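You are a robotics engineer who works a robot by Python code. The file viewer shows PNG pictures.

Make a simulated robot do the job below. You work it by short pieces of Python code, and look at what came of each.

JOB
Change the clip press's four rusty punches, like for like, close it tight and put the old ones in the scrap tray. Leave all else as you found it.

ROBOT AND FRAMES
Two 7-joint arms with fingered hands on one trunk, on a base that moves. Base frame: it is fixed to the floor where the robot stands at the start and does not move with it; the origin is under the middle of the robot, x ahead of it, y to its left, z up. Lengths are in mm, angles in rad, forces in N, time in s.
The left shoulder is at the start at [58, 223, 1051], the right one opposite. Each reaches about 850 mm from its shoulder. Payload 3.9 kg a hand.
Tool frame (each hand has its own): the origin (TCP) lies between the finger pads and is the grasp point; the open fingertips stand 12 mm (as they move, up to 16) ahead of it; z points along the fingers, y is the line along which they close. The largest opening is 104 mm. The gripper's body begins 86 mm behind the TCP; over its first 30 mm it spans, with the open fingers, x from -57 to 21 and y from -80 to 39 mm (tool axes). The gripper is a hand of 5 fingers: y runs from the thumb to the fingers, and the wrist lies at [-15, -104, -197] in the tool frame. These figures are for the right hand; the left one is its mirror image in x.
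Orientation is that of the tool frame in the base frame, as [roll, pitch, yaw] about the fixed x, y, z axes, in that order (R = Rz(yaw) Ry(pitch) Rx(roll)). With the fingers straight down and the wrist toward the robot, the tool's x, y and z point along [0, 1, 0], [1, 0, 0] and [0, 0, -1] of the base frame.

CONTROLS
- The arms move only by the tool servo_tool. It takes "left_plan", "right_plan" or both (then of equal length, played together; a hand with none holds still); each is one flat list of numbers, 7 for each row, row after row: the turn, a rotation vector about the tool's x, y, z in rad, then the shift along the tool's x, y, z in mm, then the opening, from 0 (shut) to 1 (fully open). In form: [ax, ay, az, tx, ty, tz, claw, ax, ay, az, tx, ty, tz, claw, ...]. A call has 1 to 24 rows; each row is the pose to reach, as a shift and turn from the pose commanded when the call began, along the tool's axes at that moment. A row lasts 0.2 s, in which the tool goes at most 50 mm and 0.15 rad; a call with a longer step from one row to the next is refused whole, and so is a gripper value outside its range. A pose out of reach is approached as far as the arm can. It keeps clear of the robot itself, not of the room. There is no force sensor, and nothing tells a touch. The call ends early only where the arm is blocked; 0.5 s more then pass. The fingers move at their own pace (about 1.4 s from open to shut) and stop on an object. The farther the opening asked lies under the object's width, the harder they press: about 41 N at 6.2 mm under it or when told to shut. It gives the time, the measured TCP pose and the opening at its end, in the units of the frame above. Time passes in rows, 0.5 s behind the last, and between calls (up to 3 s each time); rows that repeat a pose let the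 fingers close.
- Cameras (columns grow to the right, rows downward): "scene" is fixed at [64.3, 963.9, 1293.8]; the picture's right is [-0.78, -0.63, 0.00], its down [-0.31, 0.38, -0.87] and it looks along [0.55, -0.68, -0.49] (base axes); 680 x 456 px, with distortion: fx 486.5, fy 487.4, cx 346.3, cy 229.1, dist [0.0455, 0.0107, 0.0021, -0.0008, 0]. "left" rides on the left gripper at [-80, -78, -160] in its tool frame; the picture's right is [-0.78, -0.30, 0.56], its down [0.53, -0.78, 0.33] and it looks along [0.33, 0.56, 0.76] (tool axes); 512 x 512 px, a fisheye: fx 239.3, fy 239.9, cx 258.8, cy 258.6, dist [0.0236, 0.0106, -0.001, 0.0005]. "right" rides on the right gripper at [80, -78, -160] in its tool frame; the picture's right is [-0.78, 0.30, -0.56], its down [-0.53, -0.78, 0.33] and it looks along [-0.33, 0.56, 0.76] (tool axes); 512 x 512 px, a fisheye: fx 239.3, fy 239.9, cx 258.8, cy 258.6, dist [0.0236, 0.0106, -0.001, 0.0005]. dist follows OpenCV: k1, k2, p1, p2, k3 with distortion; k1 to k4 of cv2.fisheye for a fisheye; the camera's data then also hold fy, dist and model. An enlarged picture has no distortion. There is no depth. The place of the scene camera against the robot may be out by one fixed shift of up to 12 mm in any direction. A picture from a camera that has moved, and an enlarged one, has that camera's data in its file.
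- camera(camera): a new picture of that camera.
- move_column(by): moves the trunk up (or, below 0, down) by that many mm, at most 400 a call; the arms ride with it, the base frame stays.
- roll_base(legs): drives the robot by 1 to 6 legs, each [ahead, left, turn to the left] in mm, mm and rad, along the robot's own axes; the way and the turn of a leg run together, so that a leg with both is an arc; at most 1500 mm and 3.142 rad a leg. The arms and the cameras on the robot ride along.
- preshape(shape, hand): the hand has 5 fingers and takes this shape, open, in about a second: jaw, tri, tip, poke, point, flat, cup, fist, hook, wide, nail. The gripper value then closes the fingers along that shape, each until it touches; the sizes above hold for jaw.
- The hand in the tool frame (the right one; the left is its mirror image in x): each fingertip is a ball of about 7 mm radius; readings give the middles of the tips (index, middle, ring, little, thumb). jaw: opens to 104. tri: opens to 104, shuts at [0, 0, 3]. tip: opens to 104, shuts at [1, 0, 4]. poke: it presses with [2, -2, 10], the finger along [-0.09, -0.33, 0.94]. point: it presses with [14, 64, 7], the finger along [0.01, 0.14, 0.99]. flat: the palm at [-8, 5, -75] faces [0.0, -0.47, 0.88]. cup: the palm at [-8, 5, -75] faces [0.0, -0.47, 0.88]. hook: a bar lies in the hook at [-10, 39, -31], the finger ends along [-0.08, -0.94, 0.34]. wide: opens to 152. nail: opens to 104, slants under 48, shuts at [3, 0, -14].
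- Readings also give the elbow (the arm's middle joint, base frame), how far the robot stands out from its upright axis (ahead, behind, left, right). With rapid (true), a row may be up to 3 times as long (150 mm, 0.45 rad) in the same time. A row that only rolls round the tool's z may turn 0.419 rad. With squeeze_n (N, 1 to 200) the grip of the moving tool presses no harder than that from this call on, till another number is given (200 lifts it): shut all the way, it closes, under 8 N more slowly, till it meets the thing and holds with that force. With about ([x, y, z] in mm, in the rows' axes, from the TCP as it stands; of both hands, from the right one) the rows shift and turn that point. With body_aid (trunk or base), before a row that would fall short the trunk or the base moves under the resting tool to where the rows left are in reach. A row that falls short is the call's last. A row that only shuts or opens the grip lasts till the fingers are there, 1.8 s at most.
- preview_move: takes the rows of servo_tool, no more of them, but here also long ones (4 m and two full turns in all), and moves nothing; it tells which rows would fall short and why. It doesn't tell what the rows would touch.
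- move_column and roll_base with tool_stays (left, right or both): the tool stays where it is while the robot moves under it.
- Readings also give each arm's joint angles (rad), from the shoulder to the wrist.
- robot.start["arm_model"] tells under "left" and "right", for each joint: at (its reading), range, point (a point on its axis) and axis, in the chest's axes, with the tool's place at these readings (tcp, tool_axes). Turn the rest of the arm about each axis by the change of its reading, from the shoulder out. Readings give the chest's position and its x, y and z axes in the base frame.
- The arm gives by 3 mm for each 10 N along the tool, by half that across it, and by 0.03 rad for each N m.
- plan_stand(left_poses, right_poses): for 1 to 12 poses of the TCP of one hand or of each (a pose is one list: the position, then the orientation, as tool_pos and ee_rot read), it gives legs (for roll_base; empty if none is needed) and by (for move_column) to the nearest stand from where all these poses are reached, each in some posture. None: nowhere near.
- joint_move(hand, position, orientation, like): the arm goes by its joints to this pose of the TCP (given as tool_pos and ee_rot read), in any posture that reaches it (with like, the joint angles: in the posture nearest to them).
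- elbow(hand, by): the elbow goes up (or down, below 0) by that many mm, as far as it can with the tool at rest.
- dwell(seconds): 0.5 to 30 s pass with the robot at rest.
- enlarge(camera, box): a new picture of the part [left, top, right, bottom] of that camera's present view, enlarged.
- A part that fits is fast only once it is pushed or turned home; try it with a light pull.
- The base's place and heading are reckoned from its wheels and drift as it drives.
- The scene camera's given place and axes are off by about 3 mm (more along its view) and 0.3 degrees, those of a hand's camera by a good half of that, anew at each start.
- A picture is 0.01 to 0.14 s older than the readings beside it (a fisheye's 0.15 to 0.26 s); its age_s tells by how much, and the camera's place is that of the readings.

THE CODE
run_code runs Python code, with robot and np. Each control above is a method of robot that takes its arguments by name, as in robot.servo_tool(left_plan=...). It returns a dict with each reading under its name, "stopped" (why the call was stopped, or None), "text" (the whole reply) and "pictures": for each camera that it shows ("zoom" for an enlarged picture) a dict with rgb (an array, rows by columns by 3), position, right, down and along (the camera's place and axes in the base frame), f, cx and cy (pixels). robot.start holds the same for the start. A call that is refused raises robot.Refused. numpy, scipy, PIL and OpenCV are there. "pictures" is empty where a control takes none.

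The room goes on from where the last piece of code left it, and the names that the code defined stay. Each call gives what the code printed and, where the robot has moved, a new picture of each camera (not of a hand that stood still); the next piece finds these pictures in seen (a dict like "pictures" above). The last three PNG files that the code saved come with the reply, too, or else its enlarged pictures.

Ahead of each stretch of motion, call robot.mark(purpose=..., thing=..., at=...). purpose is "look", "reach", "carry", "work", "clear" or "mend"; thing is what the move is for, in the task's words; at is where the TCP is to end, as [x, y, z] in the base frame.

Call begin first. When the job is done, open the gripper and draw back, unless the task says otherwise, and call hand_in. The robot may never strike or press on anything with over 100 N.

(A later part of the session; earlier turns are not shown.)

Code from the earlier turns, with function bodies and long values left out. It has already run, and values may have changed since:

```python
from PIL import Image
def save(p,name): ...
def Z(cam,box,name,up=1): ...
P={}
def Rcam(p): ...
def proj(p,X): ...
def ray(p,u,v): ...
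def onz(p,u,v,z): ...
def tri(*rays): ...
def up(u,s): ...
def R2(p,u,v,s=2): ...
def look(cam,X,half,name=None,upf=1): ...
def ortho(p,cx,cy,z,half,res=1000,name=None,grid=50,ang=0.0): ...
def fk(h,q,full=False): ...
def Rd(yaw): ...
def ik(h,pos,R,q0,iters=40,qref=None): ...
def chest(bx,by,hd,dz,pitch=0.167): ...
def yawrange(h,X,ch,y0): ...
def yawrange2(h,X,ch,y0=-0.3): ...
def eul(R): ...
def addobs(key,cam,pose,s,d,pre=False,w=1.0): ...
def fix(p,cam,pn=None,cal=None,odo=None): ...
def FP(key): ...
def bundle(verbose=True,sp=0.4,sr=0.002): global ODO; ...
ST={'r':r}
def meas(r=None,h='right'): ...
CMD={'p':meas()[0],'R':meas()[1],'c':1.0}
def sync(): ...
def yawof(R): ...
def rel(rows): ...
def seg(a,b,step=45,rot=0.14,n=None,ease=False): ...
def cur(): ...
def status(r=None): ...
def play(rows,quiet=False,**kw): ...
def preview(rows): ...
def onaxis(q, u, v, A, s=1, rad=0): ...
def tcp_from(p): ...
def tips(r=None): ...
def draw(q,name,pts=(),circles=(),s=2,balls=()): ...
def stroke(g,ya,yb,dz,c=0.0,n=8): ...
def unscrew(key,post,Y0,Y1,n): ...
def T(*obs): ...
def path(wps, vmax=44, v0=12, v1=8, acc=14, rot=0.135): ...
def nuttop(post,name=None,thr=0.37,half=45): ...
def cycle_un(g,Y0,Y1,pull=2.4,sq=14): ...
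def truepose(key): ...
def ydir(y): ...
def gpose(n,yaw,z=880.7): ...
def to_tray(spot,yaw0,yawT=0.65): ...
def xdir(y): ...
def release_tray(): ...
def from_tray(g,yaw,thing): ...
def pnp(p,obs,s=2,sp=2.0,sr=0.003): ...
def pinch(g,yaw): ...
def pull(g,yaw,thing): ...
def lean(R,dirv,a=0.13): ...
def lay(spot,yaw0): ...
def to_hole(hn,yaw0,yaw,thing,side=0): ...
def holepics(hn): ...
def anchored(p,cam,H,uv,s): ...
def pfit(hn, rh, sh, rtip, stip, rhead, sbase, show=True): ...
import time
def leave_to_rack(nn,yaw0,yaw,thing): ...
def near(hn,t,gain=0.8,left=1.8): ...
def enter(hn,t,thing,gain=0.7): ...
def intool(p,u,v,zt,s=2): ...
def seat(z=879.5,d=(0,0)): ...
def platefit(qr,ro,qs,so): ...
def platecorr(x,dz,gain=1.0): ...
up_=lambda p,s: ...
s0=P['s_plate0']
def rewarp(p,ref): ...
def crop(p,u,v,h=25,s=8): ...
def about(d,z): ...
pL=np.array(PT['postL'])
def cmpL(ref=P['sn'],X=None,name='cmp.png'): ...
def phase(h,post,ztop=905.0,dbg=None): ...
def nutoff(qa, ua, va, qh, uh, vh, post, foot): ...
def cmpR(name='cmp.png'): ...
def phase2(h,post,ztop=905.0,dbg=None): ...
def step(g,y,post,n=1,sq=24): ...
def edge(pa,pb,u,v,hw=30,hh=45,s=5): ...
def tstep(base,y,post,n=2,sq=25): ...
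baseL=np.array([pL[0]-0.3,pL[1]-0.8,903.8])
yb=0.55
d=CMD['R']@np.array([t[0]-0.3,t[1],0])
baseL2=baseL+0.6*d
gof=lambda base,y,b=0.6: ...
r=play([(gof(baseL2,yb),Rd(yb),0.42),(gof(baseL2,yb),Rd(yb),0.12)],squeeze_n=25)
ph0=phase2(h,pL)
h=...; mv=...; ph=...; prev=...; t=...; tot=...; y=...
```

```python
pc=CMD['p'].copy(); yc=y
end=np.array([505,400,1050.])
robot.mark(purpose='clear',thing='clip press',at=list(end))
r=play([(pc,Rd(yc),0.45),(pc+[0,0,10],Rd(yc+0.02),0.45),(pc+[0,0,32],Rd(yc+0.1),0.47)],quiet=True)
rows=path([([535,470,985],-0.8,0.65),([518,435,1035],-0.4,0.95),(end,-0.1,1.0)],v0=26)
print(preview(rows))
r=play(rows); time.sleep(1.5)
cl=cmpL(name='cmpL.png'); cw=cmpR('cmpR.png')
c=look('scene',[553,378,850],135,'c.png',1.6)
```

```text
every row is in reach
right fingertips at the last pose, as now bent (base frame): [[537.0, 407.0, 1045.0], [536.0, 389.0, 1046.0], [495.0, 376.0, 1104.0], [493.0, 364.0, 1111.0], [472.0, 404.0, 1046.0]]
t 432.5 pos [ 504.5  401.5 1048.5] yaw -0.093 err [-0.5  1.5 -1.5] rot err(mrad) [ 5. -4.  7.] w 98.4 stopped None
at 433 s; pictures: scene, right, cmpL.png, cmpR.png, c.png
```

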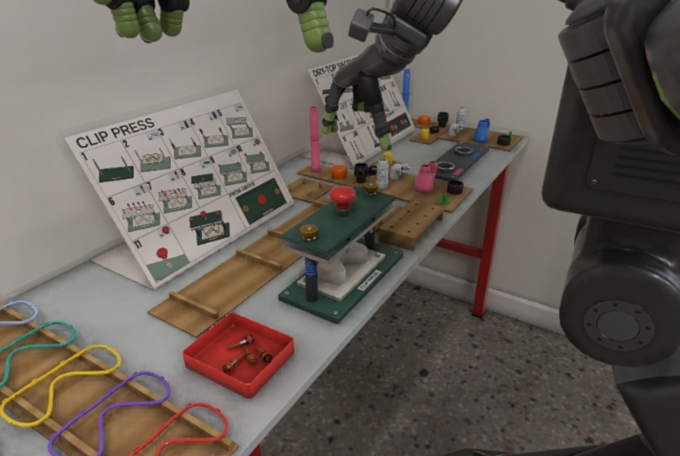

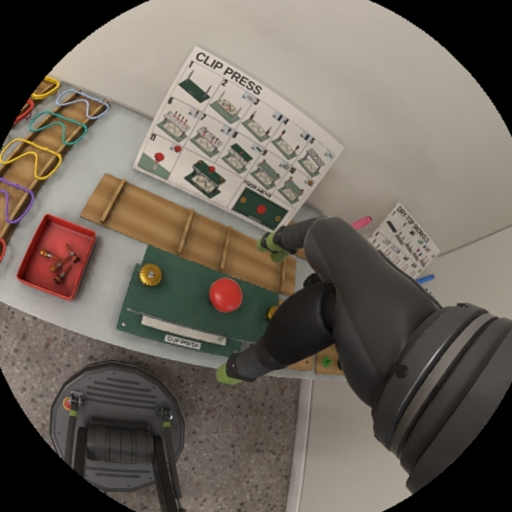

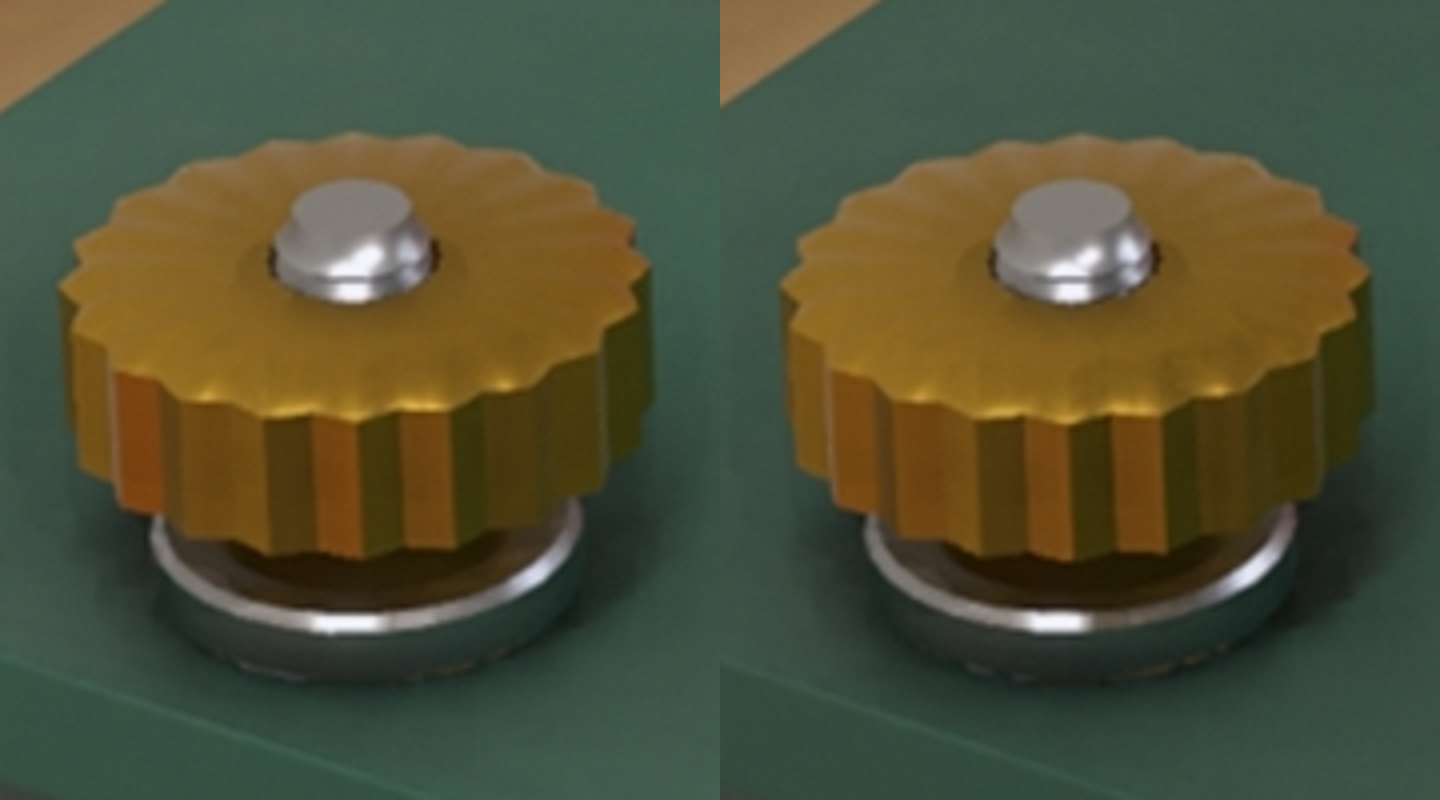

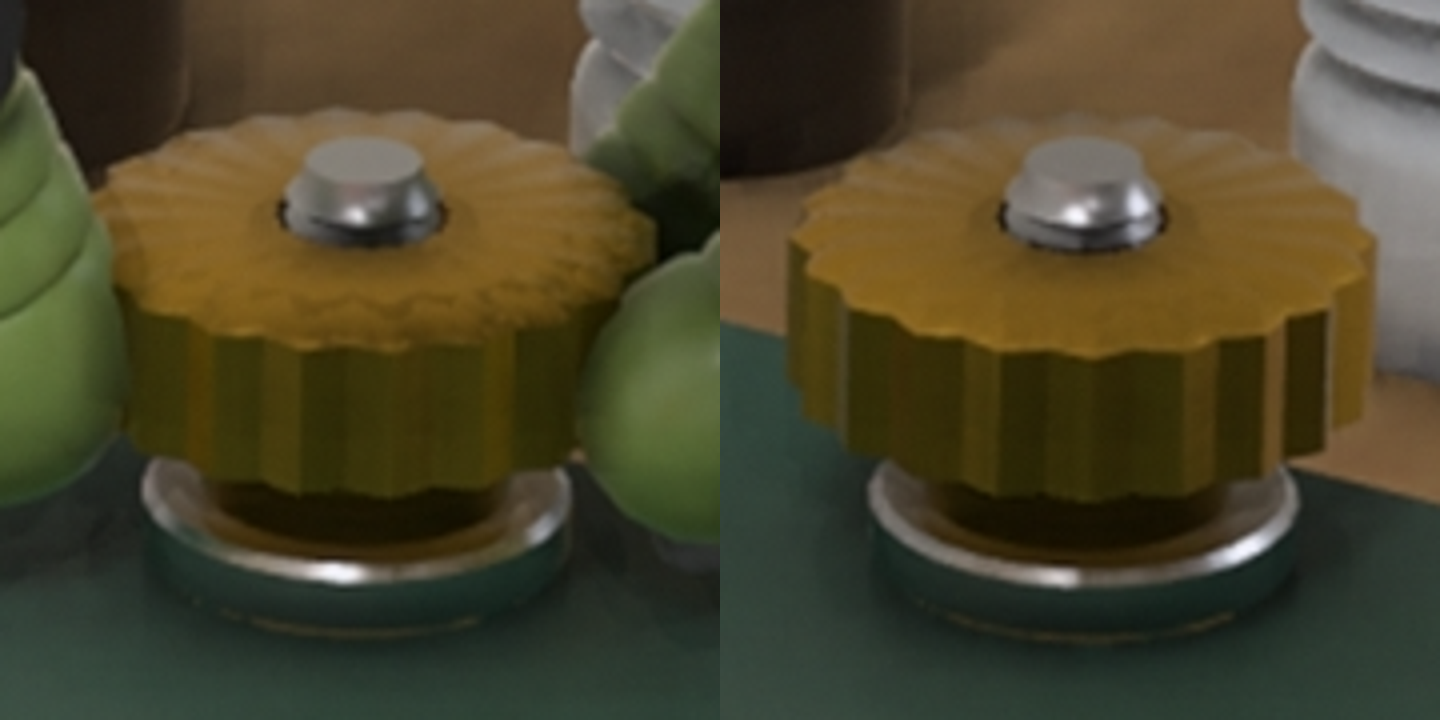

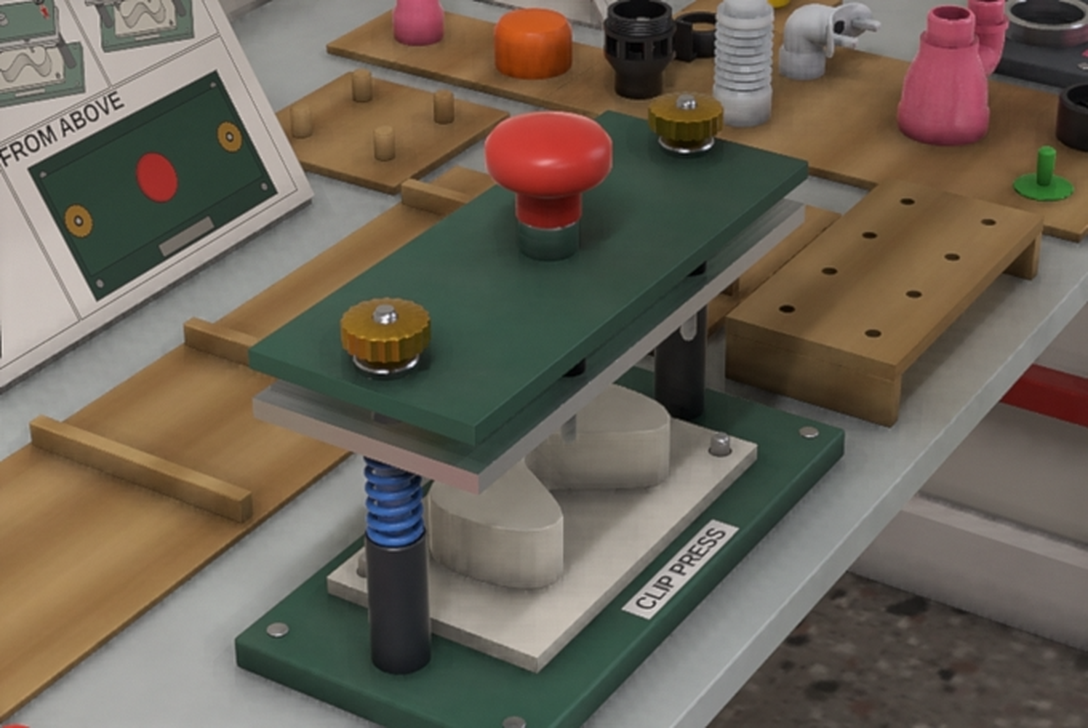

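```python
s_now=robot.camera(camera='scene')['pictures']['scene']; s_start=robot.start['pictures']['scene']
Image.fromarray(np.vstack([s_start['rgb'],s_now['rgb']])).resize((1088,1459),Image.LANCZOS).save('all.png')
t=look('right',[500,640,760],95,'tray.png',2)
k0=P['sn']; k1=cl
k=rewarp(look('scene',[553,378,895],97),s0)
Image.fromarray(np.hstack([crop(s0,555,265,75,4),crop(k,555,265,75,4)])).save('knob.png')
```

```text
at 433 s; pictures: all.png, tray.png, knob.png
```

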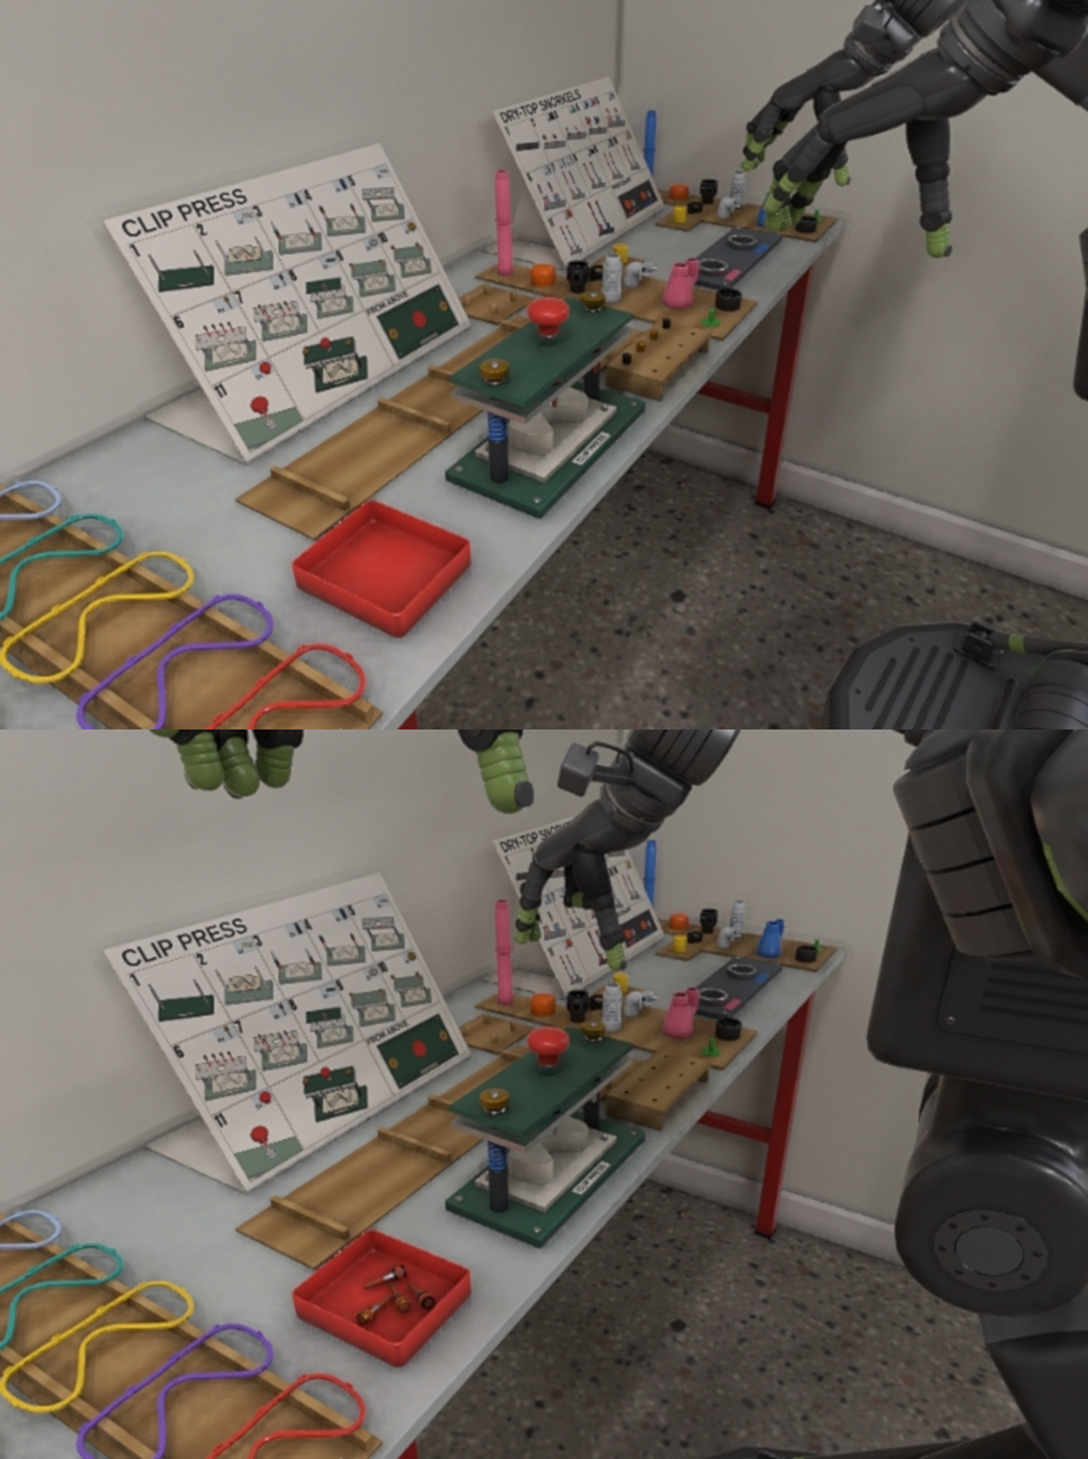

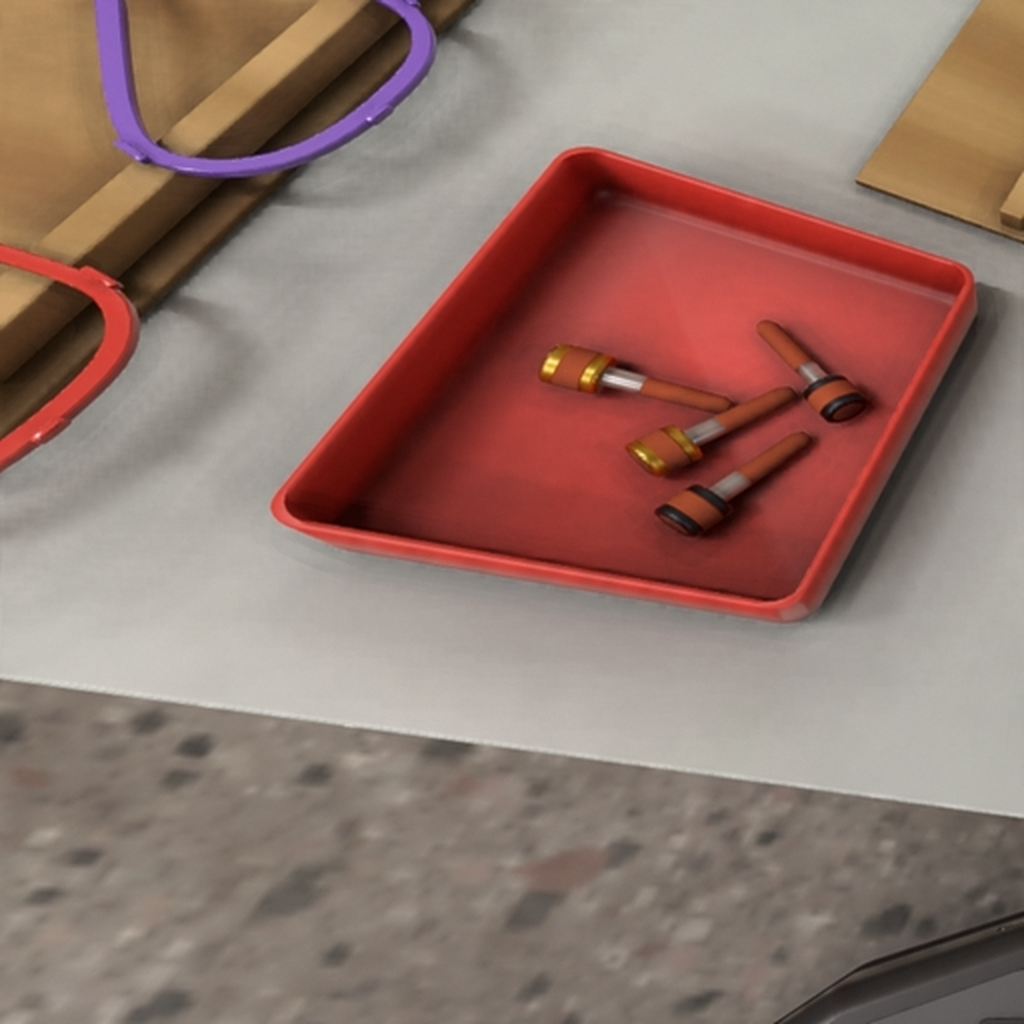

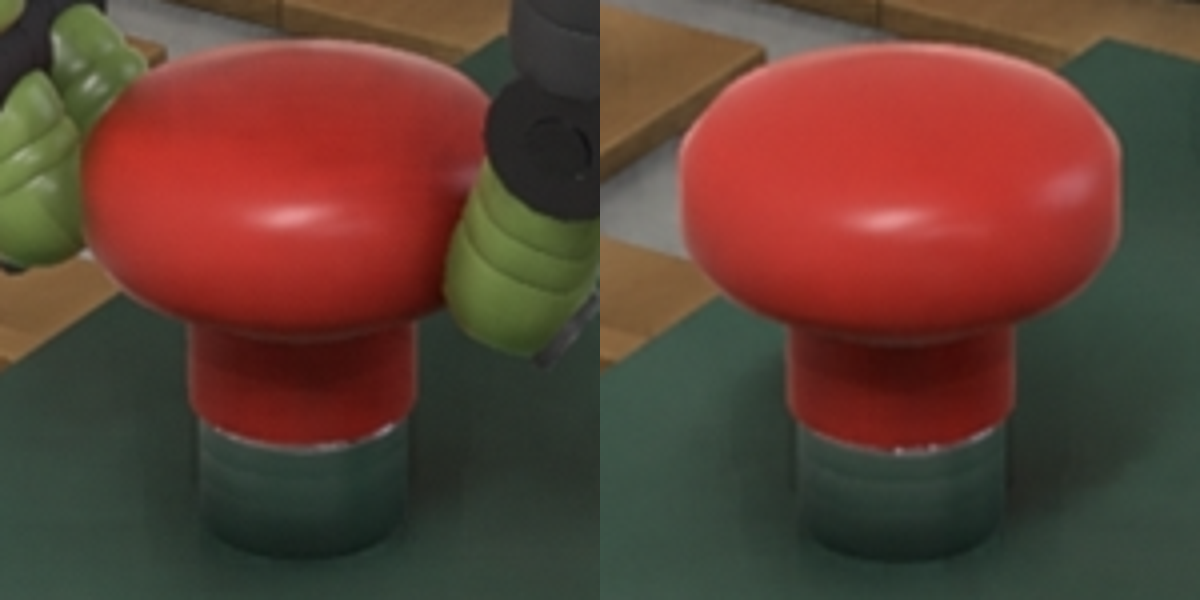

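Request:
hand_in()

```text
Handed in.
```

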